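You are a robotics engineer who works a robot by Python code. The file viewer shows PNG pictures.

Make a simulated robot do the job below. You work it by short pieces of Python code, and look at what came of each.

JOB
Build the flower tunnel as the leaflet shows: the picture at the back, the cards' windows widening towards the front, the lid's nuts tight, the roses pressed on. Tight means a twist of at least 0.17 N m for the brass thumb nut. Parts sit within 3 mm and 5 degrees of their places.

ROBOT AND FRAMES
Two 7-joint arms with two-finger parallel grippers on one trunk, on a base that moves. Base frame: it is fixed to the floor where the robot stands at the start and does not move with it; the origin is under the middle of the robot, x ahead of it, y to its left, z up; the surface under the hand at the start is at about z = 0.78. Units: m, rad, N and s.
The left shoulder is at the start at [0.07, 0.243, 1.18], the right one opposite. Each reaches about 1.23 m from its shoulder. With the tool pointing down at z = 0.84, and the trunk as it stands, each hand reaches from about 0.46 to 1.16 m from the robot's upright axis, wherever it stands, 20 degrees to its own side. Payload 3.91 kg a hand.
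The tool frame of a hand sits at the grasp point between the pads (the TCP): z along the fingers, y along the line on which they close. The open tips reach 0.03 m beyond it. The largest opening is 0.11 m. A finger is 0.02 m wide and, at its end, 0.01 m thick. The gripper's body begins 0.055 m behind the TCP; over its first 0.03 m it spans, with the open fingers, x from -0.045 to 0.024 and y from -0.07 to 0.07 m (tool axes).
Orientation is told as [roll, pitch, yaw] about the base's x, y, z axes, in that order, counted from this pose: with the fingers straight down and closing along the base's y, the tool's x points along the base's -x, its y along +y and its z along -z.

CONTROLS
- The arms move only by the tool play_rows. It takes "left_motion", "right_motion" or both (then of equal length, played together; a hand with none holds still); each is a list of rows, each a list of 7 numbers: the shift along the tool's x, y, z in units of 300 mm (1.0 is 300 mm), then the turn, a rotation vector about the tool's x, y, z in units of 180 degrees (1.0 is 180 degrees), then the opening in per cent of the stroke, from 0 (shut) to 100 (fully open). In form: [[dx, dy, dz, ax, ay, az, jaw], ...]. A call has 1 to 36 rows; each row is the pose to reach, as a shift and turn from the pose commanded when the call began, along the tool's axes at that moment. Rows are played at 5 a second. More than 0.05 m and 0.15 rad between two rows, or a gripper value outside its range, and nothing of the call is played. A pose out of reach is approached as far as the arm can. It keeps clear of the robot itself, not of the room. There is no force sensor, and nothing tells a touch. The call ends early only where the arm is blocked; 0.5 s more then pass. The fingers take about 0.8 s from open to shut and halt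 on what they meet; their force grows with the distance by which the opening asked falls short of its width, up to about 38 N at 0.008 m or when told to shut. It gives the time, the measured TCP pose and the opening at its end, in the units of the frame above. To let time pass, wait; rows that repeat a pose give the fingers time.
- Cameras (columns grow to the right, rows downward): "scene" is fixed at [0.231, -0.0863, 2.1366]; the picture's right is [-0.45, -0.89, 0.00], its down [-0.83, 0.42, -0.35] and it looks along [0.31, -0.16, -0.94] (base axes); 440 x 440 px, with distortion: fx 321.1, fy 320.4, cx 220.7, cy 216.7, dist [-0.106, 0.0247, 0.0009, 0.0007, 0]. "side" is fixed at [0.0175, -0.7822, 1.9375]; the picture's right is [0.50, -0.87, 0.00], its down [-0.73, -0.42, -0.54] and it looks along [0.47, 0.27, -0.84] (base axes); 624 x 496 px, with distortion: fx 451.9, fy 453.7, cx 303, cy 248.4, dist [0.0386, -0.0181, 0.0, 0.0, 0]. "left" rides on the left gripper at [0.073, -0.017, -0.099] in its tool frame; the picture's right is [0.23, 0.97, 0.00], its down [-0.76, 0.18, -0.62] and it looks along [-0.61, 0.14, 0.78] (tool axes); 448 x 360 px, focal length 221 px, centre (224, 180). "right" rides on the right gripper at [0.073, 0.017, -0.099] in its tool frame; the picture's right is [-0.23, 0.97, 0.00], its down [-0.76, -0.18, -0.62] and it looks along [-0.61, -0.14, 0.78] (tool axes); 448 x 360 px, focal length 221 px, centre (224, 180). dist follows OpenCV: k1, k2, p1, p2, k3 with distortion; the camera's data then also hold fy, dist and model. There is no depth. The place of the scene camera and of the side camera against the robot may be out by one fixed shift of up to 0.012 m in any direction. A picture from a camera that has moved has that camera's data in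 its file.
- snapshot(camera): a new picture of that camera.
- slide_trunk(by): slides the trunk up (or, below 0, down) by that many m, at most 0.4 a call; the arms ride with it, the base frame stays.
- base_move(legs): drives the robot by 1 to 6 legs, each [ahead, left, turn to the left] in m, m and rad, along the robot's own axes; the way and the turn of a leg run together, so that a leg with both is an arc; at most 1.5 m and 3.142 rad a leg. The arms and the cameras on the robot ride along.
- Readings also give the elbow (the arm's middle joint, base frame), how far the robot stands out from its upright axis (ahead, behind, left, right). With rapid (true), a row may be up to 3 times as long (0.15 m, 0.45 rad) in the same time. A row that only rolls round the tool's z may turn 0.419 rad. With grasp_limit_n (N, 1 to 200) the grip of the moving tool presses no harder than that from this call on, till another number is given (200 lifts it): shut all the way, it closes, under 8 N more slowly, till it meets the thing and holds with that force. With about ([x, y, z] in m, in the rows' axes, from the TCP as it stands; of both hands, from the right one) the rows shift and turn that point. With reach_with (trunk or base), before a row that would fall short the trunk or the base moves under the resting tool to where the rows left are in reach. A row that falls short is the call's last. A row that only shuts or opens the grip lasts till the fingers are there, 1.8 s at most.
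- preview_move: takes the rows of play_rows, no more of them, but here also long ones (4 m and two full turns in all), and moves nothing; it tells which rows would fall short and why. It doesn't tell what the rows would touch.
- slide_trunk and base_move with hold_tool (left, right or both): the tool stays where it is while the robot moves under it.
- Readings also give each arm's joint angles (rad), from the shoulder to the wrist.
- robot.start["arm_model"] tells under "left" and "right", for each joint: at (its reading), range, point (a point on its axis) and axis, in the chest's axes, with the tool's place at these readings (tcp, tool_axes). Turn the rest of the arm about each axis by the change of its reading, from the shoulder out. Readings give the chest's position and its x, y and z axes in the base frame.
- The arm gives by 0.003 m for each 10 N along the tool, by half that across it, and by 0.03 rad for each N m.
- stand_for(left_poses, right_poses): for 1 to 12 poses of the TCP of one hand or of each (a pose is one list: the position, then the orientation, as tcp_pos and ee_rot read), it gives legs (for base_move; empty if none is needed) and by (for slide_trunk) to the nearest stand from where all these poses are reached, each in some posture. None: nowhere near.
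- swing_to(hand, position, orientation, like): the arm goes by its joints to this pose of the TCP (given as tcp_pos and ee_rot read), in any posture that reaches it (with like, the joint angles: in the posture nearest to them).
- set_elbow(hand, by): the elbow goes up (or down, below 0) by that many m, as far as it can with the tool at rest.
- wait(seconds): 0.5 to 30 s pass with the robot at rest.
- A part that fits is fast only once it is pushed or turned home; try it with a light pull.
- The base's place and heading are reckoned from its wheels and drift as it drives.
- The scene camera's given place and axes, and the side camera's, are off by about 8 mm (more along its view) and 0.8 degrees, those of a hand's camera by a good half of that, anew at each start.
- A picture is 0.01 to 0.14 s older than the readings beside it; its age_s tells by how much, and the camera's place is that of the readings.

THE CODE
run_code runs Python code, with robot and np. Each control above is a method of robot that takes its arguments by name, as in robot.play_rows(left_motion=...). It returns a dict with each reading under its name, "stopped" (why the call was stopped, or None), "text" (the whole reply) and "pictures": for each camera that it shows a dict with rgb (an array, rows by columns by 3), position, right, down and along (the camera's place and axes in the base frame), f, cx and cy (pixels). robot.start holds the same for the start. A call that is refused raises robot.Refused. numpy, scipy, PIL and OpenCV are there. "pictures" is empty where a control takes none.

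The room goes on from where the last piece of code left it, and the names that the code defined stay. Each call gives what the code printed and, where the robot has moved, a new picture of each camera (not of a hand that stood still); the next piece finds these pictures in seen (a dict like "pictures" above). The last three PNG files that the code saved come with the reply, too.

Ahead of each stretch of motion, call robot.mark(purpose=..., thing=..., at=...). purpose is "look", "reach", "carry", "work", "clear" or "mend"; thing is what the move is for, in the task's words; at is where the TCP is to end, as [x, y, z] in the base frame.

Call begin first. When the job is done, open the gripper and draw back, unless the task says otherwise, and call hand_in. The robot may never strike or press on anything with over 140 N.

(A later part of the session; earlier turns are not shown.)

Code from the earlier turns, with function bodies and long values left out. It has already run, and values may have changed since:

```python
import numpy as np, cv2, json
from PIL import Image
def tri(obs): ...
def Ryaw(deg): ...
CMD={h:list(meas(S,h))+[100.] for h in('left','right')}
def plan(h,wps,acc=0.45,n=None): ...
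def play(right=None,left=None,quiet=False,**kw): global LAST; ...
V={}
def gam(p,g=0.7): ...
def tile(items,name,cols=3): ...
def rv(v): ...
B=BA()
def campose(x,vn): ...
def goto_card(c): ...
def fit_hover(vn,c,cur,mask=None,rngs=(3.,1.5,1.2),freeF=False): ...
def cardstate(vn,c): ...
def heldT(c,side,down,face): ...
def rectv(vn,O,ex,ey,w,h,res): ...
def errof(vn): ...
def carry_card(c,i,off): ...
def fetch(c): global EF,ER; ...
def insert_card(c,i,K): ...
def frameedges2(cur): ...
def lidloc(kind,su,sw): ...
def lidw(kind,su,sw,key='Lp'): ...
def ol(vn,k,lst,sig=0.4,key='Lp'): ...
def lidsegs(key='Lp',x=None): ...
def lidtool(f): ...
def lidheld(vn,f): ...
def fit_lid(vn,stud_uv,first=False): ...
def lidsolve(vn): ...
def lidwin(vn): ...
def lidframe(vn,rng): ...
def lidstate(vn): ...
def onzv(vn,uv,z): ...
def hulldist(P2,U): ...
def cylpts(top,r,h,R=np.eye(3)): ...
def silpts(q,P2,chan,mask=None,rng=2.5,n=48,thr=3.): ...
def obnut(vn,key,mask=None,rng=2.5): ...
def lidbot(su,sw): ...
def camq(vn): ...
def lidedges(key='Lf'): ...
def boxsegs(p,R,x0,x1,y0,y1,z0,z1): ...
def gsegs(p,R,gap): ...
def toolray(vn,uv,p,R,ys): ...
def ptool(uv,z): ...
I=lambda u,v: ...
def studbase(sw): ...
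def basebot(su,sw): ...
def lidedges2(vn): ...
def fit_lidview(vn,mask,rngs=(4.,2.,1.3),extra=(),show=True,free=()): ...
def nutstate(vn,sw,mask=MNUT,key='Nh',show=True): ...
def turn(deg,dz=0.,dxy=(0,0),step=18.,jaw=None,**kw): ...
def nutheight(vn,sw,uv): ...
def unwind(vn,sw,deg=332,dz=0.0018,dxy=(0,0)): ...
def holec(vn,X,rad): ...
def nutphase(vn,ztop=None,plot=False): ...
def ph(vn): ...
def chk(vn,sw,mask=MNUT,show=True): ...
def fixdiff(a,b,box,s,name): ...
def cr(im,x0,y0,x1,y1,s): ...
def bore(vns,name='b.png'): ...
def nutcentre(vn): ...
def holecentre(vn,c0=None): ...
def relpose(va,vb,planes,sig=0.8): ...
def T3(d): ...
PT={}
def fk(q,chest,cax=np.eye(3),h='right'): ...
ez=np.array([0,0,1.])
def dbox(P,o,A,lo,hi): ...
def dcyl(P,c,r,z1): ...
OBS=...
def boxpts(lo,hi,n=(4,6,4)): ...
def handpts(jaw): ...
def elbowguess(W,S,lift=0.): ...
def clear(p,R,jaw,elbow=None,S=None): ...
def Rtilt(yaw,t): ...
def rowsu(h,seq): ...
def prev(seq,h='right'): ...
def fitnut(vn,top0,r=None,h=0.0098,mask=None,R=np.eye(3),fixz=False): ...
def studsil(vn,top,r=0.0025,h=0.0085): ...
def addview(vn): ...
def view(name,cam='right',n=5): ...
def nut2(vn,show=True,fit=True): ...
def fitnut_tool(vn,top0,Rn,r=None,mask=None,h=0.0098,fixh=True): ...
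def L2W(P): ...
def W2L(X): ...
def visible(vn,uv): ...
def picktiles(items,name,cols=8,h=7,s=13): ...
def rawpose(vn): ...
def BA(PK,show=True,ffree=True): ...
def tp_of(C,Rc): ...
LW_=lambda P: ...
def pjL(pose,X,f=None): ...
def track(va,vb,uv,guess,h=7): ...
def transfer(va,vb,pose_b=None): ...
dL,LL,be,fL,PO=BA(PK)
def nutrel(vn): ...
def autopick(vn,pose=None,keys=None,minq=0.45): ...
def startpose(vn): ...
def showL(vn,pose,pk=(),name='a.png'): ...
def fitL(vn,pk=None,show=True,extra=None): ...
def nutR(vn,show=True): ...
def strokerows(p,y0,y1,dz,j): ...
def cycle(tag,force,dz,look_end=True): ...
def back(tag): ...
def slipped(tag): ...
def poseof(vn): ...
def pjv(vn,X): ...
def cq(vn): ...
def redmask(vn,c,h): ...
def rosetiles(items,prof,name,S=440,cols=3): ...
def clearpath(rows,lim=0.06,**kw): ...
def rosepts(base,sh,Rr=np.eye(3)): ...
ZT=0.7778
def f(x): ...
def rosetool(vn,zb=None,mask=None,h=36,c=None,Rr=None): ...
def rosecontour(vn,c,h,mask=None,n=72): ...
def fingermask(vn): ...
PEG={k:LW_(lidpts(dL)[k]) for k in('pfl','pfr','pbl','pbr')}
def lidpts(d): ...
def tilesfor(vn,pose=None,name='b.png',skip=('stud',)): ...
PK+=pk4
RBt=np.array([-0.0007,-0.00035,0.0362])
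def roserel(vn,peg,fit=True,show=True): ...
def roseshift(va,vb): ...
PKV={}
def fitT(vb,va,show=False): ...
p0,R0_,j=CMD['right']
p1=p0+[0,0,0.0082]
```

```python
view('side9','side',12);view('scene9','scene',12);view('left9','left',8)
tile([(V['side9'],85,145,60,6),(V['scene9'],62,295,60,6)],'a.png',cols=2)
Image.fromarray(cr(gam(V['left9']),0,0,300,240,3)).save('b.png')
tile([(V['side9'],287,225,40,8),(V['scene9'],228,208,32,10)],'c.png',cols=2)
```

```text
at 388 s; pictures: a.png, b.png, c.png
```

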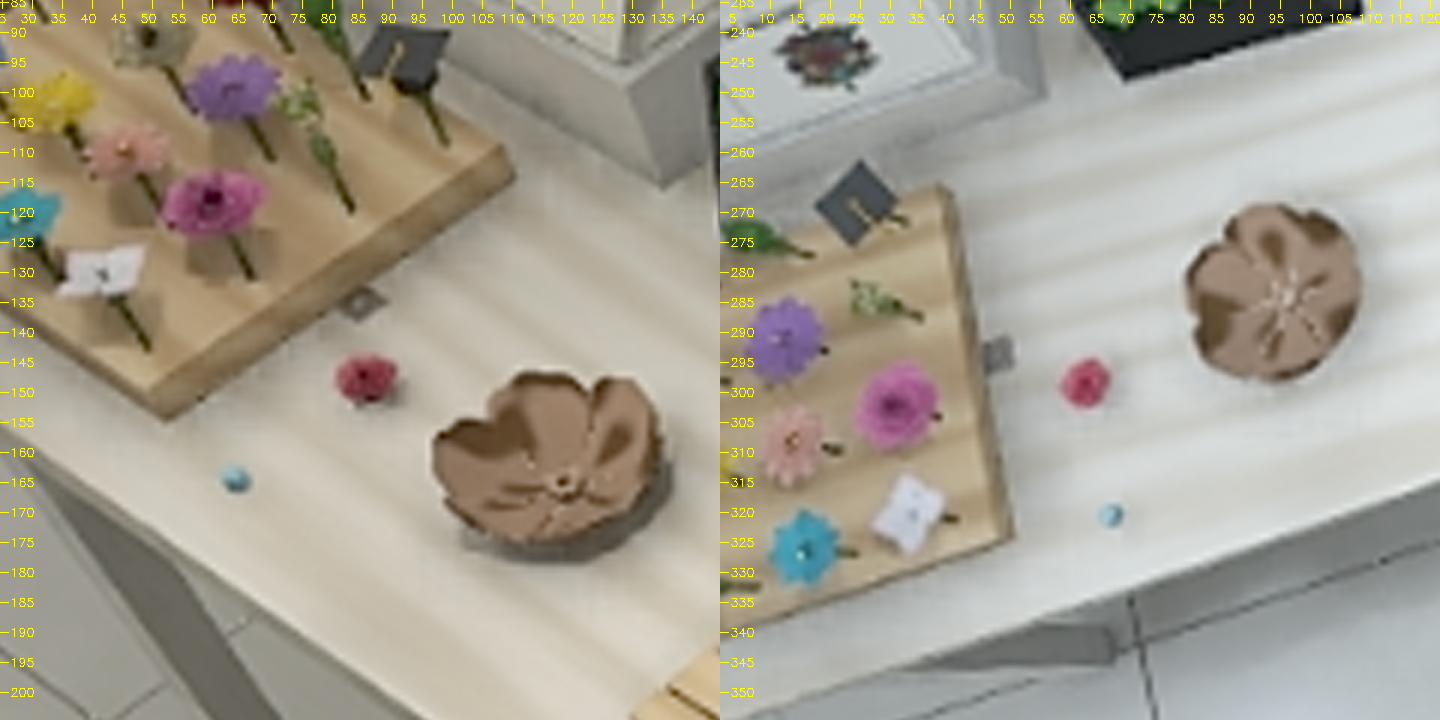

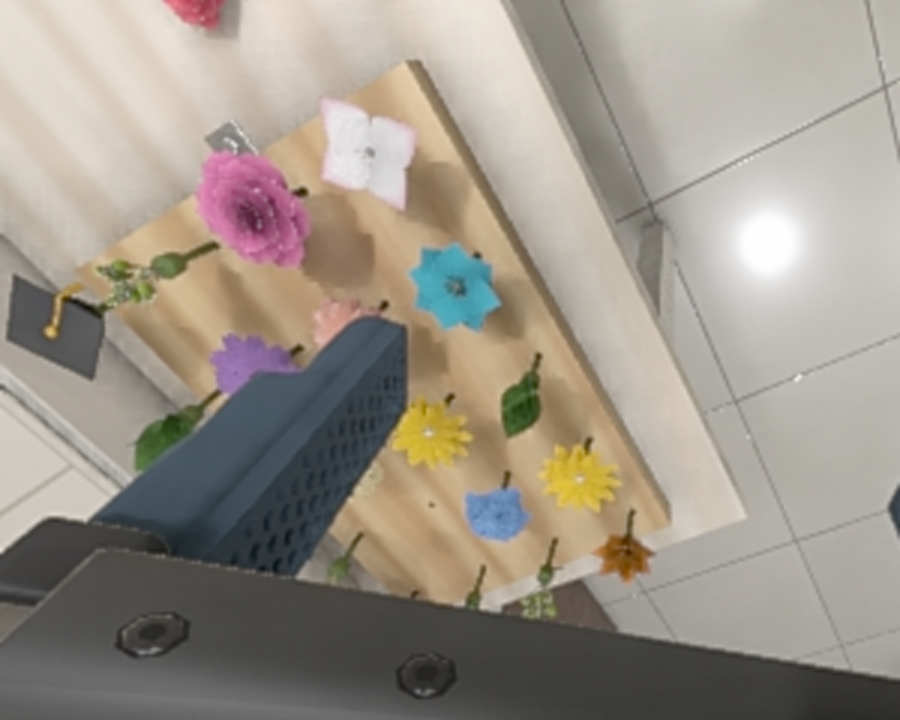

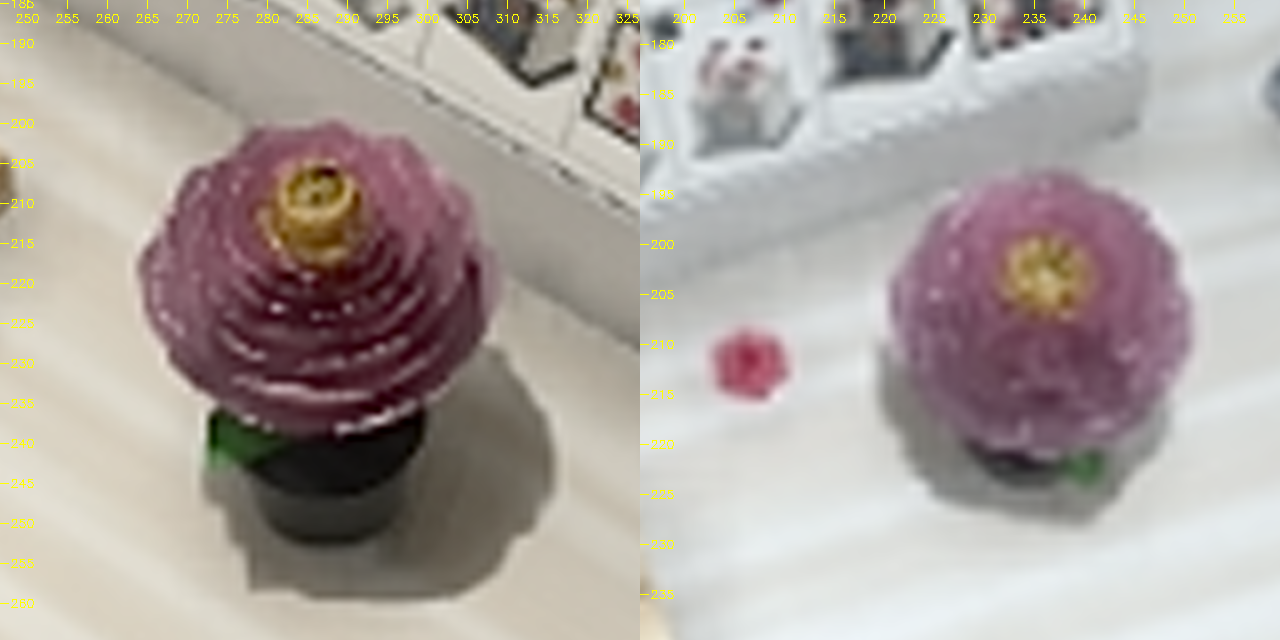

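```python
for n,a,b in(('far',(85.7,147.5),(62.5,298.3)),('pink',(60,118),(31,302.3)),('white',(41.5,130),(33.5,320.3)),('bowl',(118.5,165),(96.3,283.7)),('bead',(64,164.5),(67,320.6)),('dtop',(286.3,208),(236.3,202.5)),('dring',(286.3,220.5),(235.7,206.7))):
    PT[n],res=tri([(camq('side9'),np.array(a)),(camq('scene9'),np.array(b))]);print(n,PT[n].round(4),res,onzv('scene9',b,0.791).round(4) if n in('far',) else '')
for v,px in(('side9',22.3),('scene9',15)): C,Rc=campose(B.x,v);print('dahlia r',px*((PT['dring']-C)@Rc[2])/V[v]['f'])
print('mid',onzv('scene9',(206.5,212),0.791),'leaf',onzv('scene9',(142.8,226.3),0.791),onzv('side9',(212,165.8),0.791),'far side',onzv('side9',(85.7,147.5),0.791))
def ddahlia(P):
    r=np.linalg.norm(P[:,:2]-PT['dring'][:2],axis=1);z=P[:,2];zr=PT['dring'][2];zt=PT['dtop'][2]
    prof=np.array([(0.035,0.778),(0.04,zr-0.035),(0.062,zr-0.008),(0.062,zr+0.008),(0.045,zr+0.033),(0.015,zt+0.004),(0,zt+0.004)])
    Q=np.vstack([np.linspace(a,b,25) for a,b in zip(prof[:-1],prof[1:])]);d=np.min(np.hypot(r[:,None]-Q[:,0],z[:,None]-Q[:,1]),axis=1)
    return np.where((r<np.interp(z,prof[:-1,1],prof[:-1,0],right=0)),-d,d)
OBS['dahlia']=ddahlia
OBS['pink']=lambda P:dcyl(P,PT['pink'][:2],0.03,PT['pink'][2]+0.01)
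OBS['white']=lambda P:dcyl(P,PT['white'][:2],0.03,PT['white'][2]+0.01)
OBS['bowl']=lambda P:dcyl(P,PT['bowl'][:2],0.066,0.83)
OBS['lefthand']=lambda P:dcyl(P,np.array([0.489,0.633]),0.11,2)+0*P[:,0]
OBS['roseBR']=lambda P:dcyl(P,PEG['pbr'][:2],0.019,LL[3]+0.02)
gF=np.r_[PT['far'][:2],ZT+0.036];hov=gF+[0,0,0.05]-[-0.002,0.0,0.002]
p0,R0_,_=CMD['right'];CMD['right'][2]=42.
wps=[dict(p=p0+[-0.002,0.002,0.06],yaw=-362,v=0.16,r=0.03),
     dict(p=[0.74,-0.65,1.04],yaw=-330,r=0.1,j=46.),
     dict(p=[0.69,-0.30,1.04],yaw=-290,r=0.1),
     dict(p=[0.66,0.33,0.98],yaw=-252,r=0.1),
     dict(p=hov,yaw=-250,v=0.2)]
rows_=plan('right',wps,acc=0.6);CMD['right'][2]=0.
print(len(rows_),clearpath(rows_[2:]),clearpath([(gF,Ryaw(-250),46)],lim=0.1));prev(rows_+[(gF,Ryaw(-250),46.)])
```

```text
far [0.6603 0.4352 0.794 ] [array([ 0.1, -0.1]), array([0. , 0.1])] [[0.6618 0.4363 0.791 ]]
pink [0.6795 0.5303 0.8674] [array([-0.1,  0.1]), array([-0. , -0.1])] 
white [0.6076 0.5415 0.8664] [array([-0.1,  0. ]), array([-0., -0.])] 
bowl [0.6546 0.2833 0.7921] [array([ 0.2, -0.2]), array([0. , 0.3])] 
bead [0.5677 0.4491 0.7872] [array([-0.1,  0. ]), array([-0., -0.])] 
dtop [ 0.66   -0.3766  0.9589] [array([-0.5,  0.4]), array([-0. , -0.4])] 
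dring [ 0.6603 -0.377   0.9057] [array([ 0.4, -0.4]), array([0. , 0.4])] 
dahlia r 0.06285580892824345
dahlia r 0.062076020010641025
mid [[ 0.7379 -0.2755  0.791 ]] leaf [[0.8046 0.0076 0.791 ]] [[0.806  0.0068 0.791 ]] far side [[0.6615 0.4386 0.791 ]]
35 {'dahlia': (47, 'finger', 12), 'handle': (40, 'finger', 0), 'nutR': (59, 'finger', 0), 'pink': (44, 'finger', 32), 'bowl': (52, 'finger', 30), 'roseBR': (48, 'finger', 0)} {'pink': (22, 'bump', 0), 'white': (43, 'bump', 0), 'bowl': (63, 'housing', 0)}
every row is in reach
at 388 s; pictures: scene, side
```

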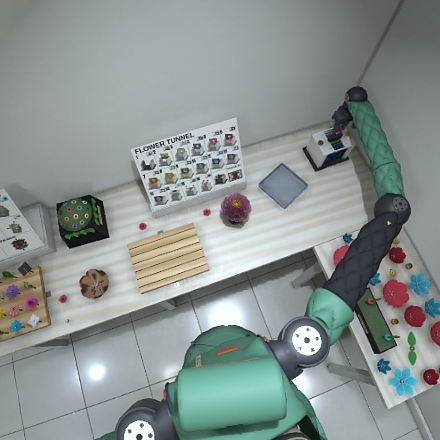

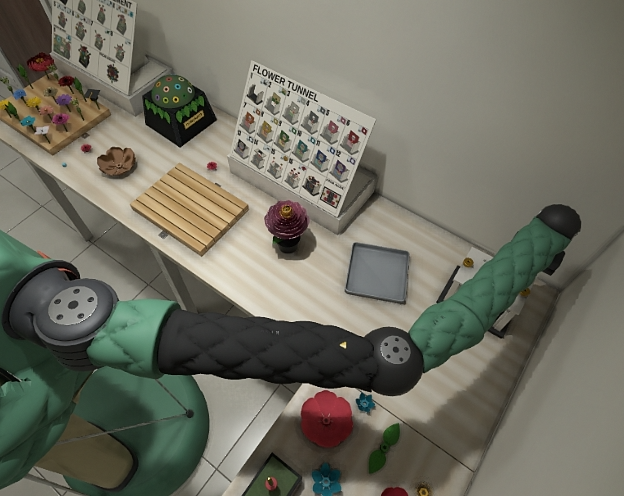

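```python
robot.mark(purpose='clear',thing='rose',at=list(p0+[0,0,0.06]))
play(right=[(p0,R0_,42.)])
view('a10',n=12);fitT('a10','a9')
robot.mark(purpose='reach',thing='rose',at=list(gF))
play(right=rows_)
view('b1',n=12);b,_=rosetool('b1')
print(tp_of(*poseof('b1'))[0]-CMD['right'][0])
Image.fromarray(cr(gam(V['a10']),100,60,340,220,4)).save('a.png')
```

```text
right rows 1 t 388.7 pos [ 0.7875 -0.9832  0.9494] err mm [ 0.2 -1.8  4.4] roterr deg [-0.3  -0.09 -0.26] gap 0.0469 q [1.449, 1.236, -1.457, 0.909, -1.602, 1.536, 2.899] elbow [0.3242, -0.7894, 1.1605] chest [0.0481, -0.0457, 1.1795]
a9 [('pfr', 0.2), ('pbl', 0.2), ('cbl', 0.8), ('wbl', 0.6), ('nut', 1.2), ('nutR', 0.8)] n [-1.8  1.7  7.1  1.9 -1.1  1.5] sd [2.31 2.29 1.18 0.31 0.36 0.29] err [ 3.6 -1.9  2.4]
a10 [('pfr', 0.4), ('pbl', 0.3), ('cbl', 0.5), ('wbl', 0.5), ('nut', 1.1), ('nutR', 0.8)] n [-1.6  1.4  5.9  2.1 -0.7  0.5] sd [2.18 2.15 1.24 0.3  0.36 0.3 ] err [ 2.2 -2.1  4.8]
right rows 35 t 398.0 pos [0.6683 0.4356 0.8634] err mm [6.  0.4 1.6] roterr deg [-0.25  0.03 -0.16] gap 0.0506 q [1.63, -0.393, -1.902, 1.155, -1.375, 1.267, 2.737] elbow [0.5961, -0.0483, 1.201] chest [0.0486, -0.0348, 1.1838]
b1 n 72 base in tool [-0.34  8.35 84.64] mean -0.57 sd 0.93 | by size [-2.29  7.98 89.68]
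[0.006  0.001  0.0006]
at 398 s; pictures: scene, right, side, b.png, a.png
```

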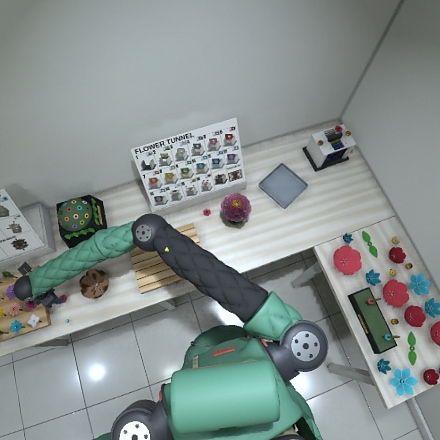

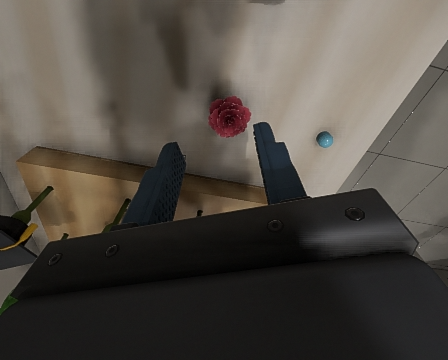

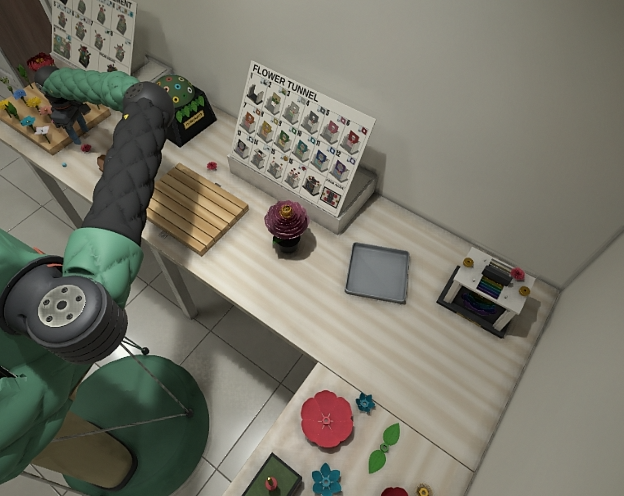

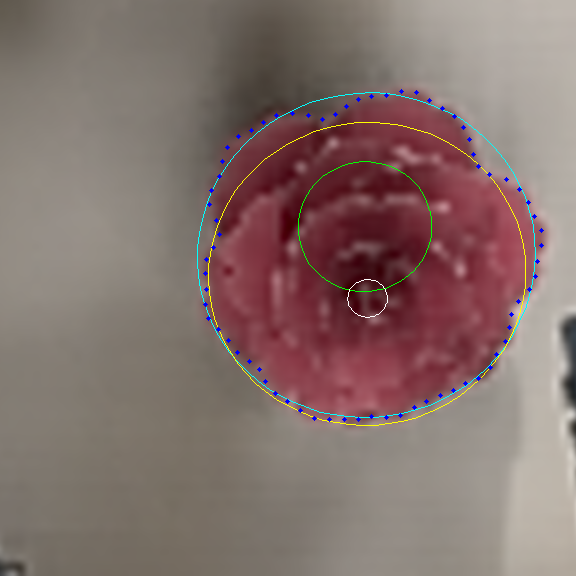

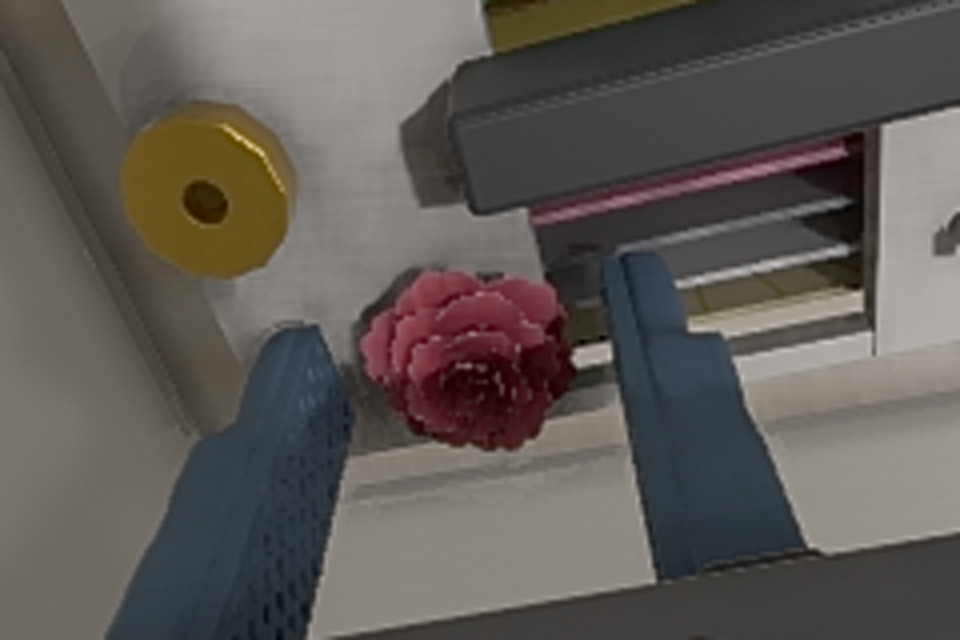

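```python
p0,R0_,j=CMD['right'];b=np.array([-0.0007,0.0083,0.0856]);tg=p0+R0_@(b-[0,0,0.0365])
rows_=plan('right',[dict(p=p0+R0_@[b[0]*0.9,b[1]*0.9,0.022],v=0.1,r=0.012),dict(p=tg,v=0.1)])
print(clearpath([(p+[0.006,0.001,0.001],R,j) for p,R,j in rows_]))
play(right=rows_)
view('b2',n=12);b2,bs2=rosetool('b2')
tile([(V[v],218,148,36,8) for v in['a2','b2']],'a.png',cols=2)
```

```text
{'pink': (23, 'bump', 3), 'white': (44, 'bump', 3)}
right rows 4 t 399.8 pos [0.6604 0.431  0.8121] err mm [ 6.1 -2.  -0.6] roterr deg [-0.09 -0.09 -0.22] gap 0.0506 q [1.559, -0.389, -1.923, 1.155, -1.443, 1.243, 2.754] elbow [0.5956, -0.0479, 1.1617] chest [0.0473, -0.0366, 1.1809]
b2 n 72 base in tool [-2.27 -0.42 33.42] mean -0.45 sd 1.41 | by size [-3.58 -0.83 35.8 ]
at 400 s; pictures: scene, right, side, b.png, a.png
```

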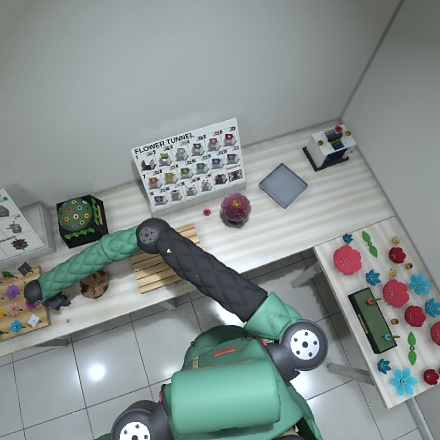

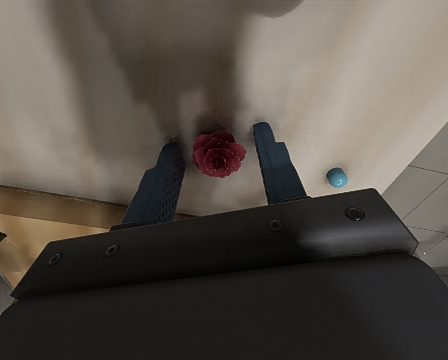

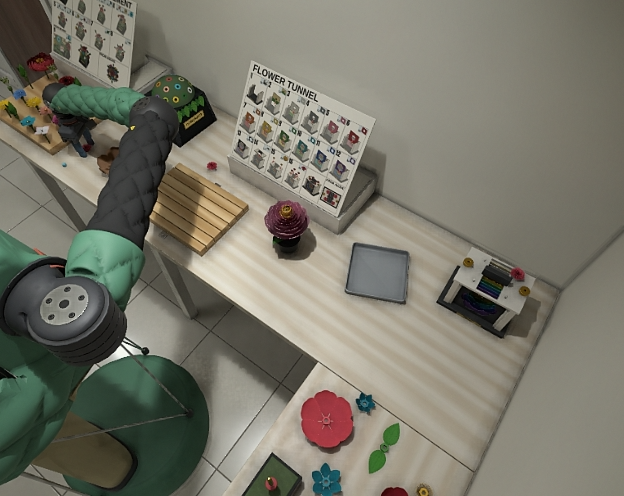

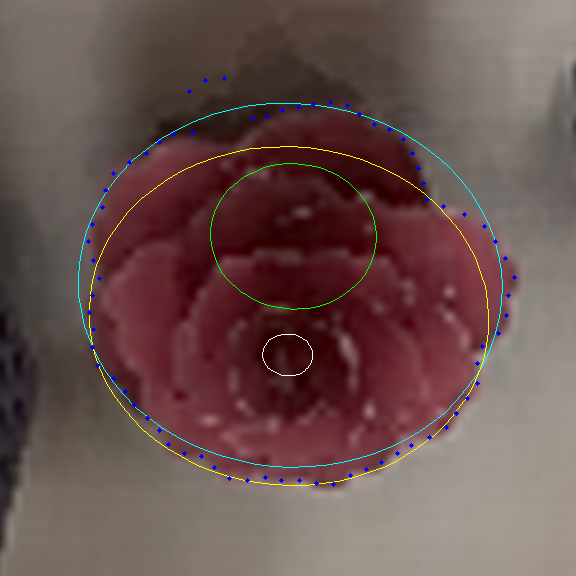

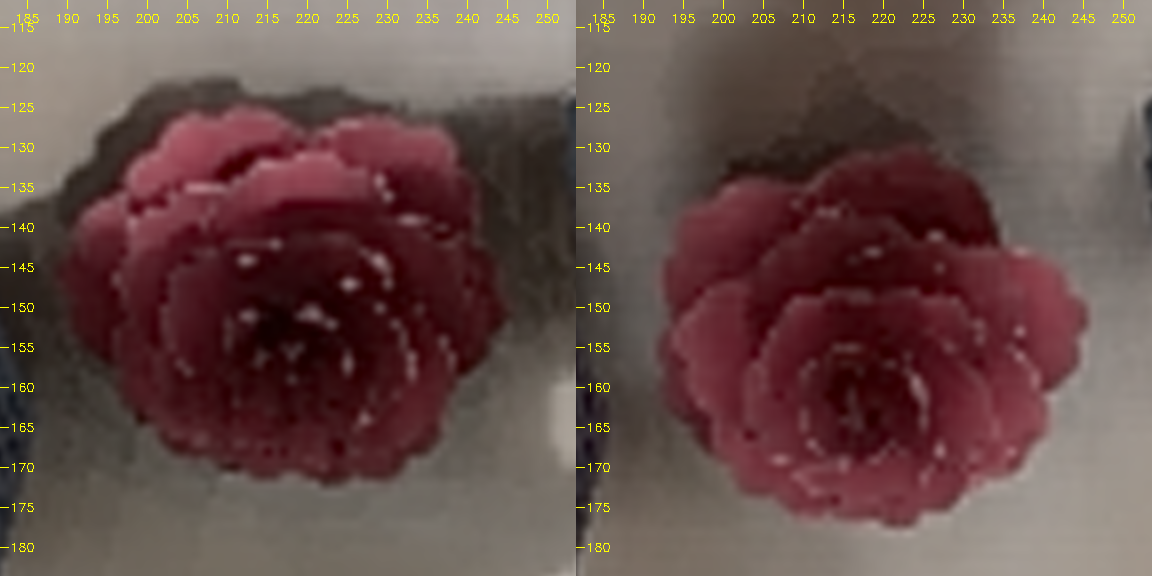

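```python
p0,R0_,j=CMD['right'];p1=p0+R0_@np.array([-0.0025,-0.0002,-0.0018])
play(right=[(p1,R0_,46.),(p1,R0_,46.),(p1,R0_,0.)],grasp_limit_n=20)
view('b3',n=12);Rr1=tp_of(*poseof('b3'))[1].T
b3,_=rosetool('b3',mask=fingermask('b3'))
tile([(V[v],218,148,36,8) for v in['a3','b3']],'a.png',cols=2)
R1=Ryaw(-355);hov=PEG['pbl']+[0,0,0.035]-R1@RBt-np.array([0.002,-0.002,0.0042])
p0,R0_,j=CMD['right']
wps=[dict(p=p0+[0,-0.01,0.13],yaw=-252,r=0.08,v=0.2),dict(p=[0.69,-0.28,1.045],yaw=-290,r=0.1),dict(p=[0.76,-0.72,1.03],yaw=-338,r=0.1),dict(p=hov,R=R1)]
rows_=plan('right',wps,acc=0.6);print(len(rows_),clearpath([(p+[0.006,0,-0.006],R,30) for p,R,_ in rows_]),clearpath([(PEG['pbl']+[0,0,0.029],R1,42)]));prev(rows_+[(hov-[0,0,0.049],R1,0.)])
```

```text
right rows 3 t 401.5 pos [0.66   0.4346 0.8141] err mm [ 6.4 -0.9 -0.4] roterr deg [-0.54 -0.19 -0.22] gap 0.0356 q [1.562, -0.398, -1.923, 1.15, -1.442, 1.251, 2.756] elbow [0.5949, -0.0461, 1.1657] chest [0.0473, -0.0365, 1.1809]
b3 n 62 base in tool [ 0.52 -1.37 36.65] mean 0.18 sd 1.74 | by size [ 0.99 -1.19 35.73]
33 {'dahlia': (44, 'finger', 20), 'frame': (39, 'finger', 32), 'handle': (28, 'finger', 31), 'nutL': (29, 'finger', 32), 'pink': (24, 'bump', 0), 'white': (44, 'bump', 0), 'roseBR': (44, 'finger', 32)} {'frame': (7, 'finger', 0), 'handle': (25, 'finger', 0), 'nutL': (9, 'finger', 0), 'roseBR': (27, 'finger', 0)}
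every row is in reach
at 402 s; pictures: scene, right, side, b.png, a.png
```

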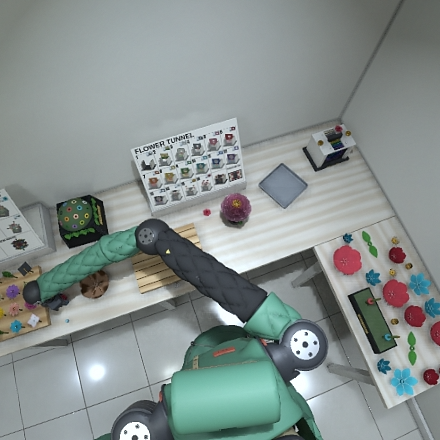

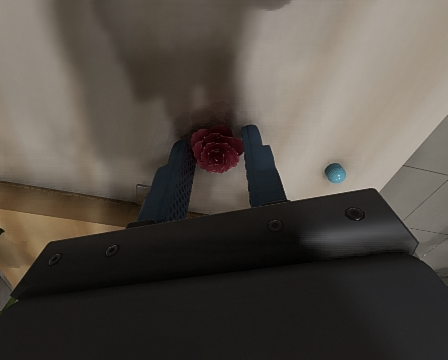

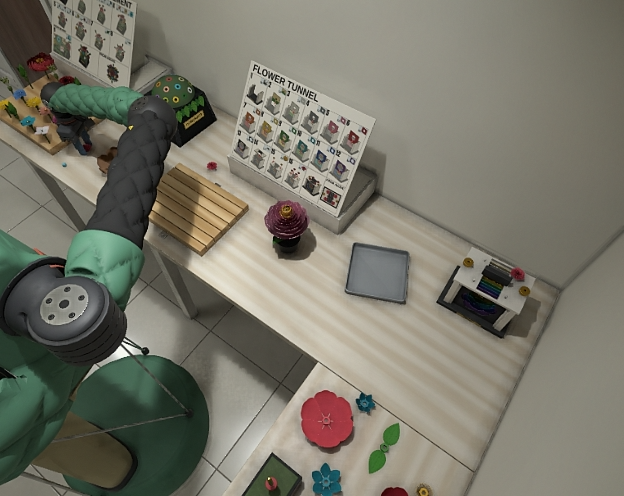

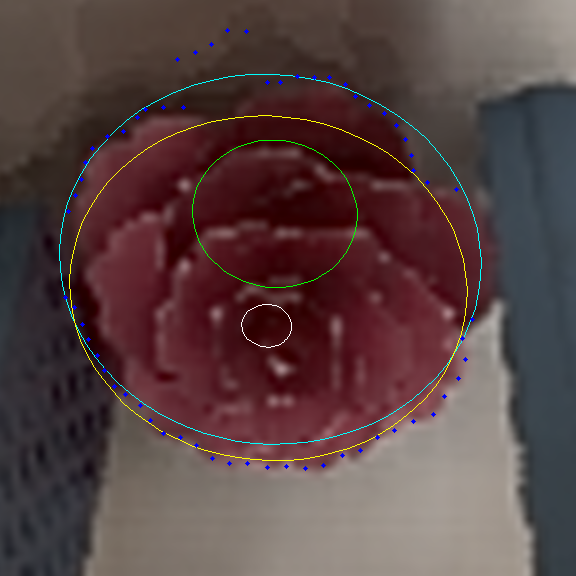

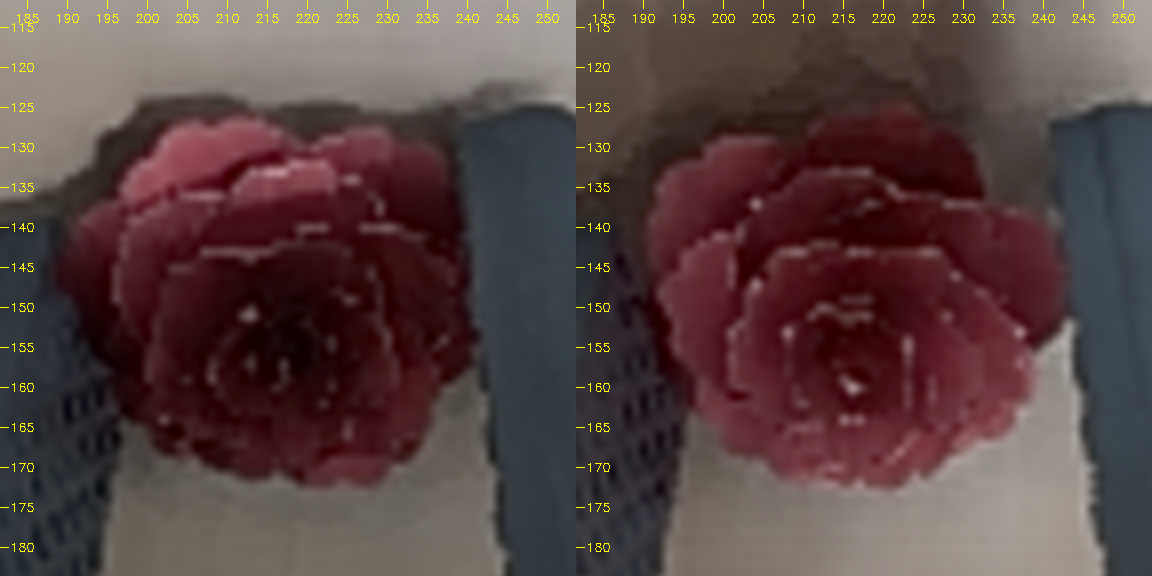

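```python
robot.mark(purpose='carry',thing='rose',at=list(PEG['pbl']+[0,0,0.029]))
play(right=rows_)
def addview_(vn): pass
be[2]+=4.  # heading offset seen in the last lid fits
view('b4',n=12);p,R=fitL('b4');roseshift('b3','b4');IT5=tilesfor('b4')
tile([(V[v],218,148,36,8) for v in['a4','b4']],'c.png',cols=2)
```

```text
right rows 33 t 409.2 pos [ 0.7962 -0.8997  0.9908] err mm [ 1.  -2.2  5.2] roterr deg [-0.15 -0.3  -0.07] gap 0.0356 q [1.958, 1.248, -2.133, 1.15, -1.382, 1.436, 2.911] elbow [0.3035, -0.7911, 1.2392] chest [0.0465, -0.0449, 1.1811]
b4 [('pfl', 1.0), ('pfr', 0.9), ('cbl', 0.7), ('cbr', 0.3), ('sbr', 1.7), ('wbr', 0.3), ('nut', 0.7)] n [ 0.1 -0.7  2.4  1.3  0.2  0.1] sd [1.75 1.88 1.48 0.39 0.4  0.39] err [ 1.9 -1.7  4.1]
   rose in fingers moved [([0.2, 0.6], 0.78), ([-0.2, 0.6], 0.8), ([-2.6, -1.0], 0.9), ([-0.4, -3.6], 0.81)]
[(0, 'pfl'), (1, 'pfr'), (2, 'pbl'), (3, 'cbl'), (4, 'pbr'), (5, 'cbr'), (6, 'sbr'), (7, 'wbr'), (8, 'nut'), (9, 'nutR')]
at 409 s; pictures: scene, right, side, a.png, b.png, c.png
```

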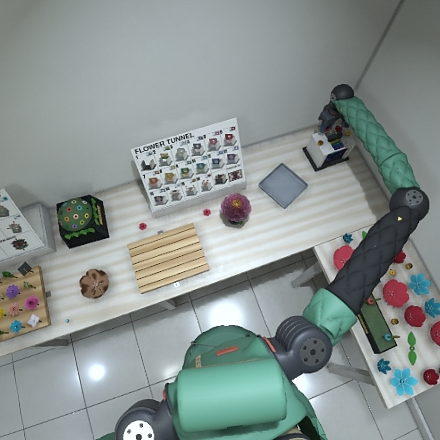

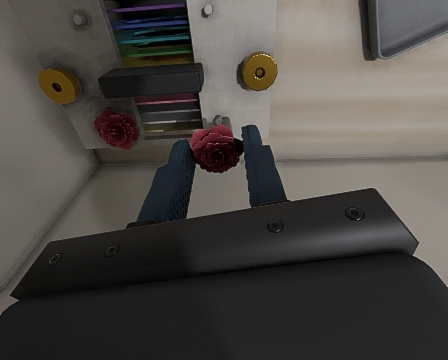

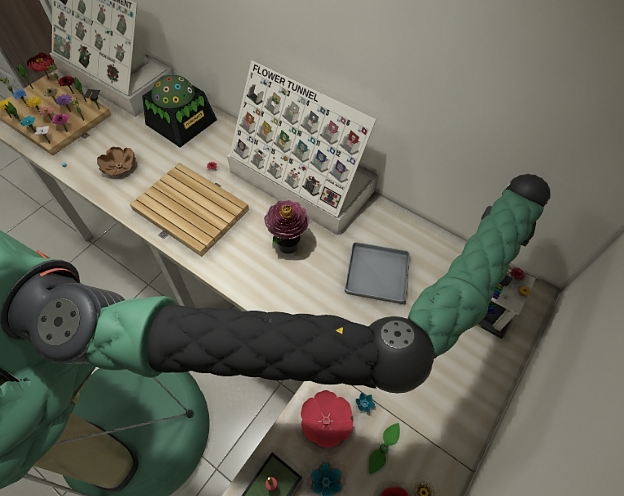

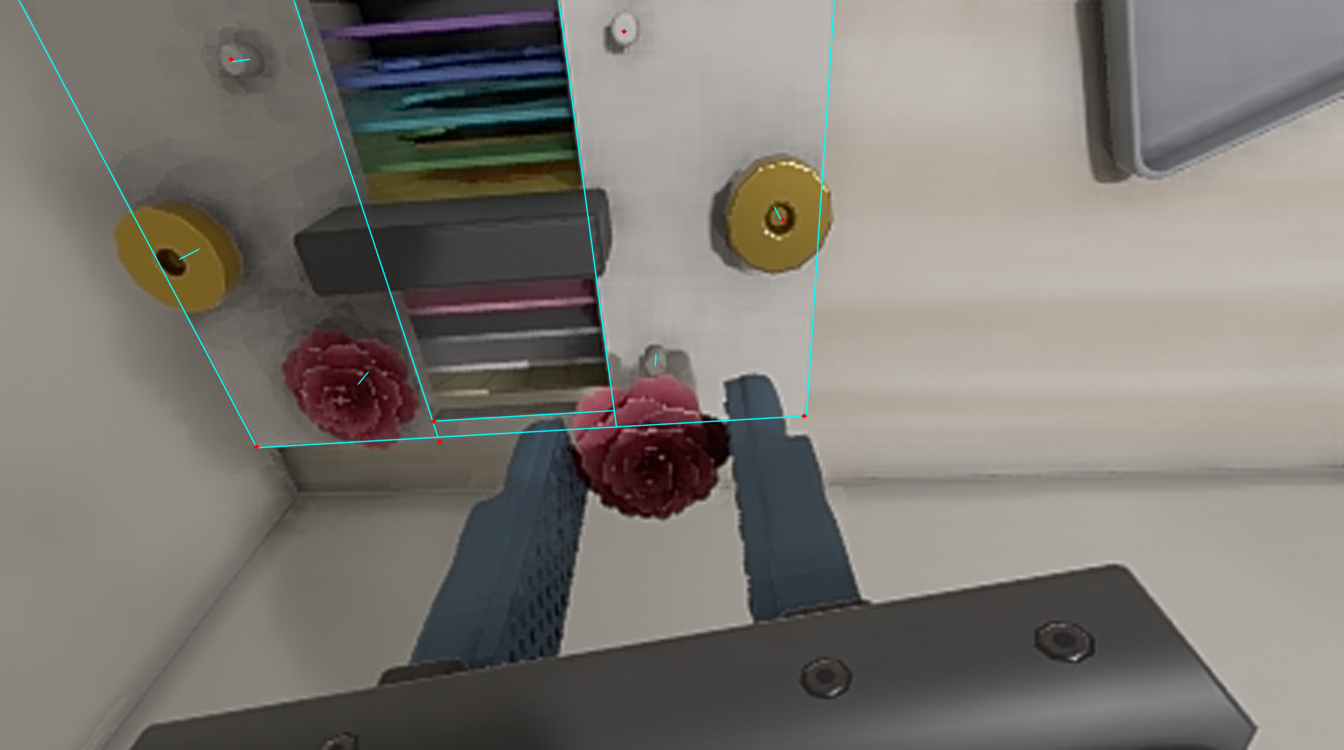

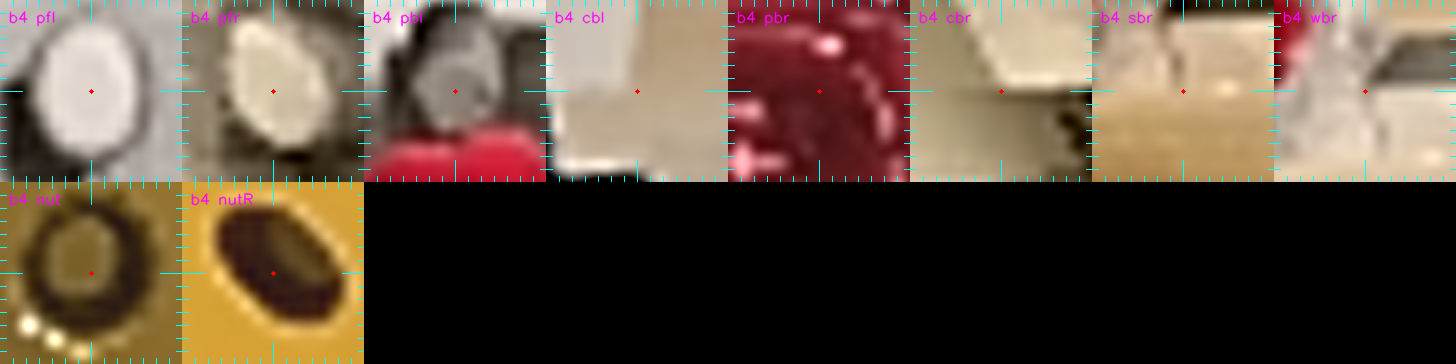

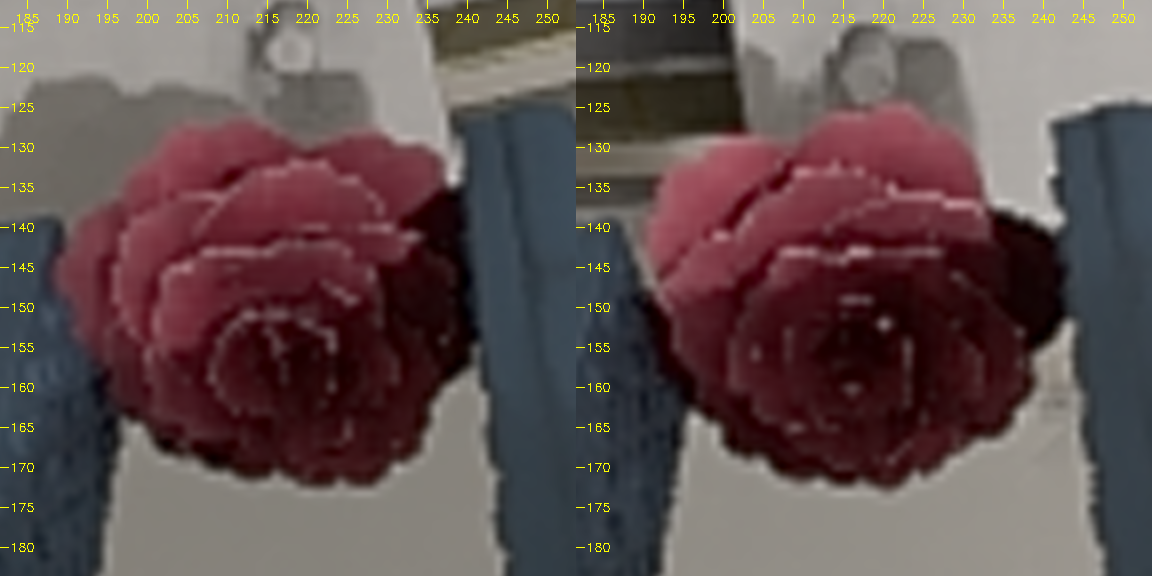

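```python
o5={0:(-3,-3),1:(4,-8),2:(0,1),3:(-10,0),5:(2,-2),6:(-5,2),7:(1,-5),8:(-3,0),9:(7,-8)}
pk5=[(IT5[i][0],IT5[i][1],IT5[i][2]+np.array(o)/13.) for i,o in o5.items()]
fitL('b4',pk5,show=False);PK+=pk5;PKV['b4']=pk5
RBt=np.array([-0.0004,-0.00035,0.0365])
d=roserel('b4','pbl',fit=False)
p0,R0_,j=CMD['right'];p,R=tp_of(*PO['b4']);Dr=rv(0.7*np.cross(R@Rr1[:,2],ez));R1=Dr@R0_;p1=p0-d+[0,0,0.0025]+(R0_-R1)@RBt
play(right=plan('right',[dict(p=p1,R=R1,v=0.08)])+[(p1,R1,j)])
view('b5',n=12);d=roserel('b5','pbl');roseshift('b4','b5')
```

```text
b4 [('pfl', 0.3), ('pfr', 0.4), ('pbl', 0.3), ('cbl', 0.6), ('cbr', 0.3), ('sbr', 0.5), ('wbr', 0.2), ('nut', 0.1), ('nutR', 0.4)] n [-0.7  0.4  3.5  1.5  0.4  0.6] sd [1.76 1.8  1.17 0.35 0.35 0.29] err [ 2.  -1.5  4.5]
   rose base - peg top [-0.18  0.38 34.96] axis [-0.86 -0.  ]
right rows 4 t 410.2 pos [ 0.7976 -0.8998  0.9556] err mm [ 1.8 -2.   2.5] roterr deg [-0.27 -0.11 -0.13] gap 0.0356 q [1.904, 1.239, -2.133, 1.136, -1.374, 1.398, 2.908] elbow [0.3104, -0.7881, 1.2324] chest [0.0466, -0.045, 1.1812]
b5 [('pfl', 0.1), ('wbr', 0.1), ('nut', 0.2), ('nutR', 0.2)] n [-1.3 -0.5  3.4  0.7 -0.2  1. ] sd [2.   1.91 1.27 0.29 0.32 0.31] err [ 2.1 -1.9  3.4]
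   rose base - peg top [ 0.09 -0.57  1.44] axis [-0.15  0.21]
   rose in fingers moved [([-0.0, -0.1], 0.13), ([0.0, -0.0], 0.21), ([-2.7, -0.3], 0.66), ([-0.1, 0.0], 0.1)]
at 410 s; pictures: scene, right, side, a.png
```

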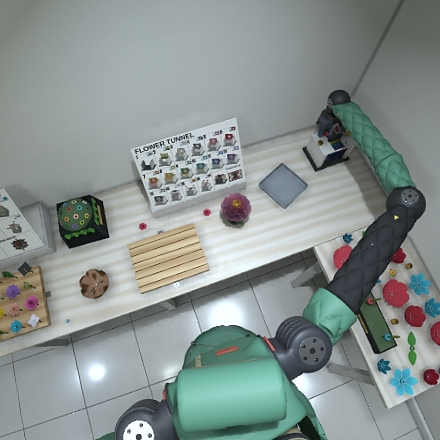

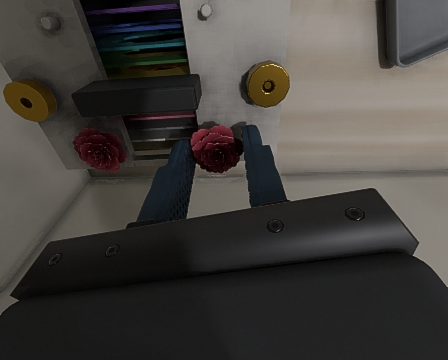

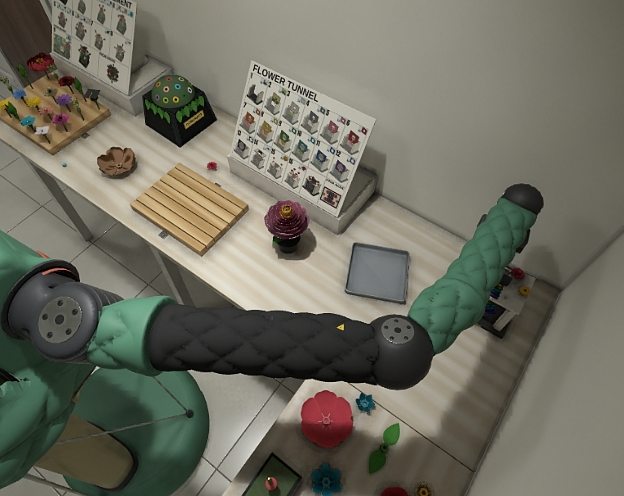

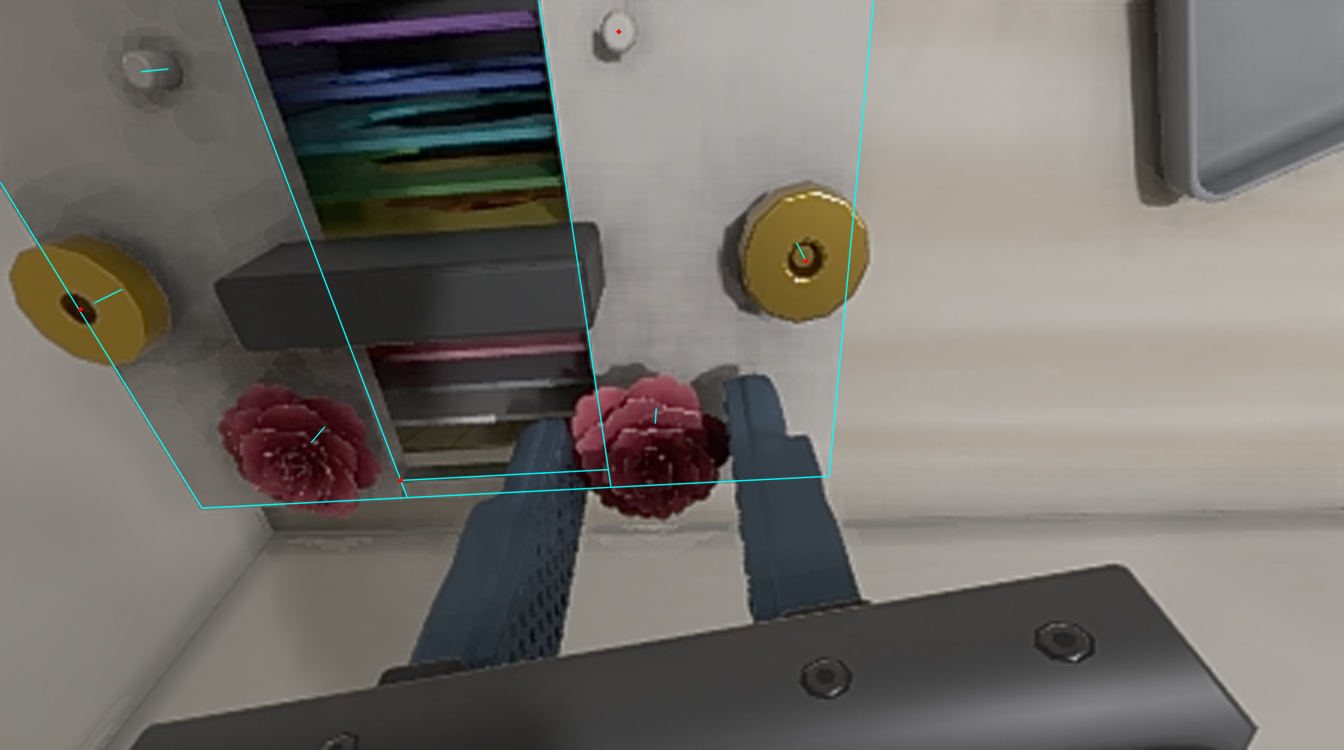

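```python
robot.mark(purpose='work',thing='rose',at=list(PEG['pbl']+[0,0,0.029]))
def enter(d,va,vb,peg,depth=0.003):
    p0,R0_,j=CMD['right'];sh=np.r_[-d[:2]*0.9,0];p1=p0+sh+[0,0,-d[2]-depth]
    play(right=[(p0+sh+[0,0,-min(max(d[2]-0.0008,0),0.002)],R0_,j),(p1,R0_,j),(p1,R0_,j)])
    view(vb,n=12);fitT(vb,va);d=roserel(vb,peg,fit=False);roseshift(va,vb);return d
def presshome(d,va,vb,peg,pre=0.006):
    p0,R0_,j=CMD['right'];p1=p0+[0,0,-(0.0075+d[2])-pre]
    play(right=[(p0+(p1-p0)*a,R0_,j) for a in(0.25,0.5,0.75,0.92,1,1)])
    view(vb,n=12);fitT(vb,va);d=roserel(vb,peg,fit=False);roseshift(va,vb);return d
d=enter(d,'b5','b6','pbl')
if d[2]<-0.002: d=presshome(d,'b6','b7','pbl')
```

```text
right rows 3 t 411.1 pos [ 0.7968 -0.8986  0.9523] err mm [ 1.1 -1.3  3.6] roterr deg [-0.26 -0.22 -0.13] gap 0.0356 q [1.923, 1.236, -2.171, 1.138, -1.358, 1.382, 2.906] elbow [0.3146, -0.7907, 1.2344] chest [0.0465, -0.0447, 1.181]
b5 [('pfl', 0.3), ('pfr', 0.9), ('wbr', 0.2), ('nut', 0.2), ('nutR', 0.7)] n [-1.6 -1.6  4.1  0.7 -0.2  0.7] sd [2.11 2.17 1.31 0.33 0.33 0.33] err [ 2.2 -1.9  3.1]
b6 [('pfl', 0.1), ('pfr', 0.4), ('wbr', 0.2), ('nut', 0.2), ('nutR', 0.8)] n [-1.8 -0.8  3.3  0.9 -0.9  0.5] sd [2.21 1.91 1.2  0.29 0.34 0.29] err [ 2.2 -1.7  4.2]
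   rose base - peg top [ 0.03  0.15 -2.21] axis [-0.13  0.28]
   rose in fingers moved [([0.0, -0.0], 0.03), ([-0.0, 0.0], 0.03), ([-0.1, 0.0], 0.16), ([0.0, -0.1], 0.05)]
right rows 6 t 412.4 pos [ 0.7985 -0.8988  0.9458] err mm [ 2.8 -1.5  8.4] roterr deg [-0.38 -0.23 -0.13] gap 0.0356 q [1.908, 1.23, -2.166, 1.131, -1.354, 1.37, 2.902] elbow [0.3145, -0.7858, 1.232] chest [0.0447, -0.0439, 1.1808]
b6 [('pfr', 0.3), ('wbr', 0.2), ('nut', 0.2), ('nutR', 0.8)] n [-2.  -0.8  2.9  1.  -0.9  0.4] sd [2.38 1.9  1.52 0.32 0.4  0.3 ] err [ 2.2 -1.7  4.1]
b7 [('pfr', 0.6), ('wbr', 0.2), ('nut', 0.4), ('nutR', 0.7)] n [-2.  -1.   2.1  0.5 -0.6 -0.1] sd [2.36 1.96 1.63 0.33 0.38 0.31] err [ 3.  -1.9  9. ]
   rose base - peg top [ 0.97 -0.06 -8.71] axis [-0.29  0.27]
   rose in fingers moved [([-0.1, 0.0], 0.27), ([0.1, -0.0], 0.29), ([0.0, 0.0], 0.16), ([-0.0, -0.1], 0.11)]
at 412 s; pictures: scene, right, side
```

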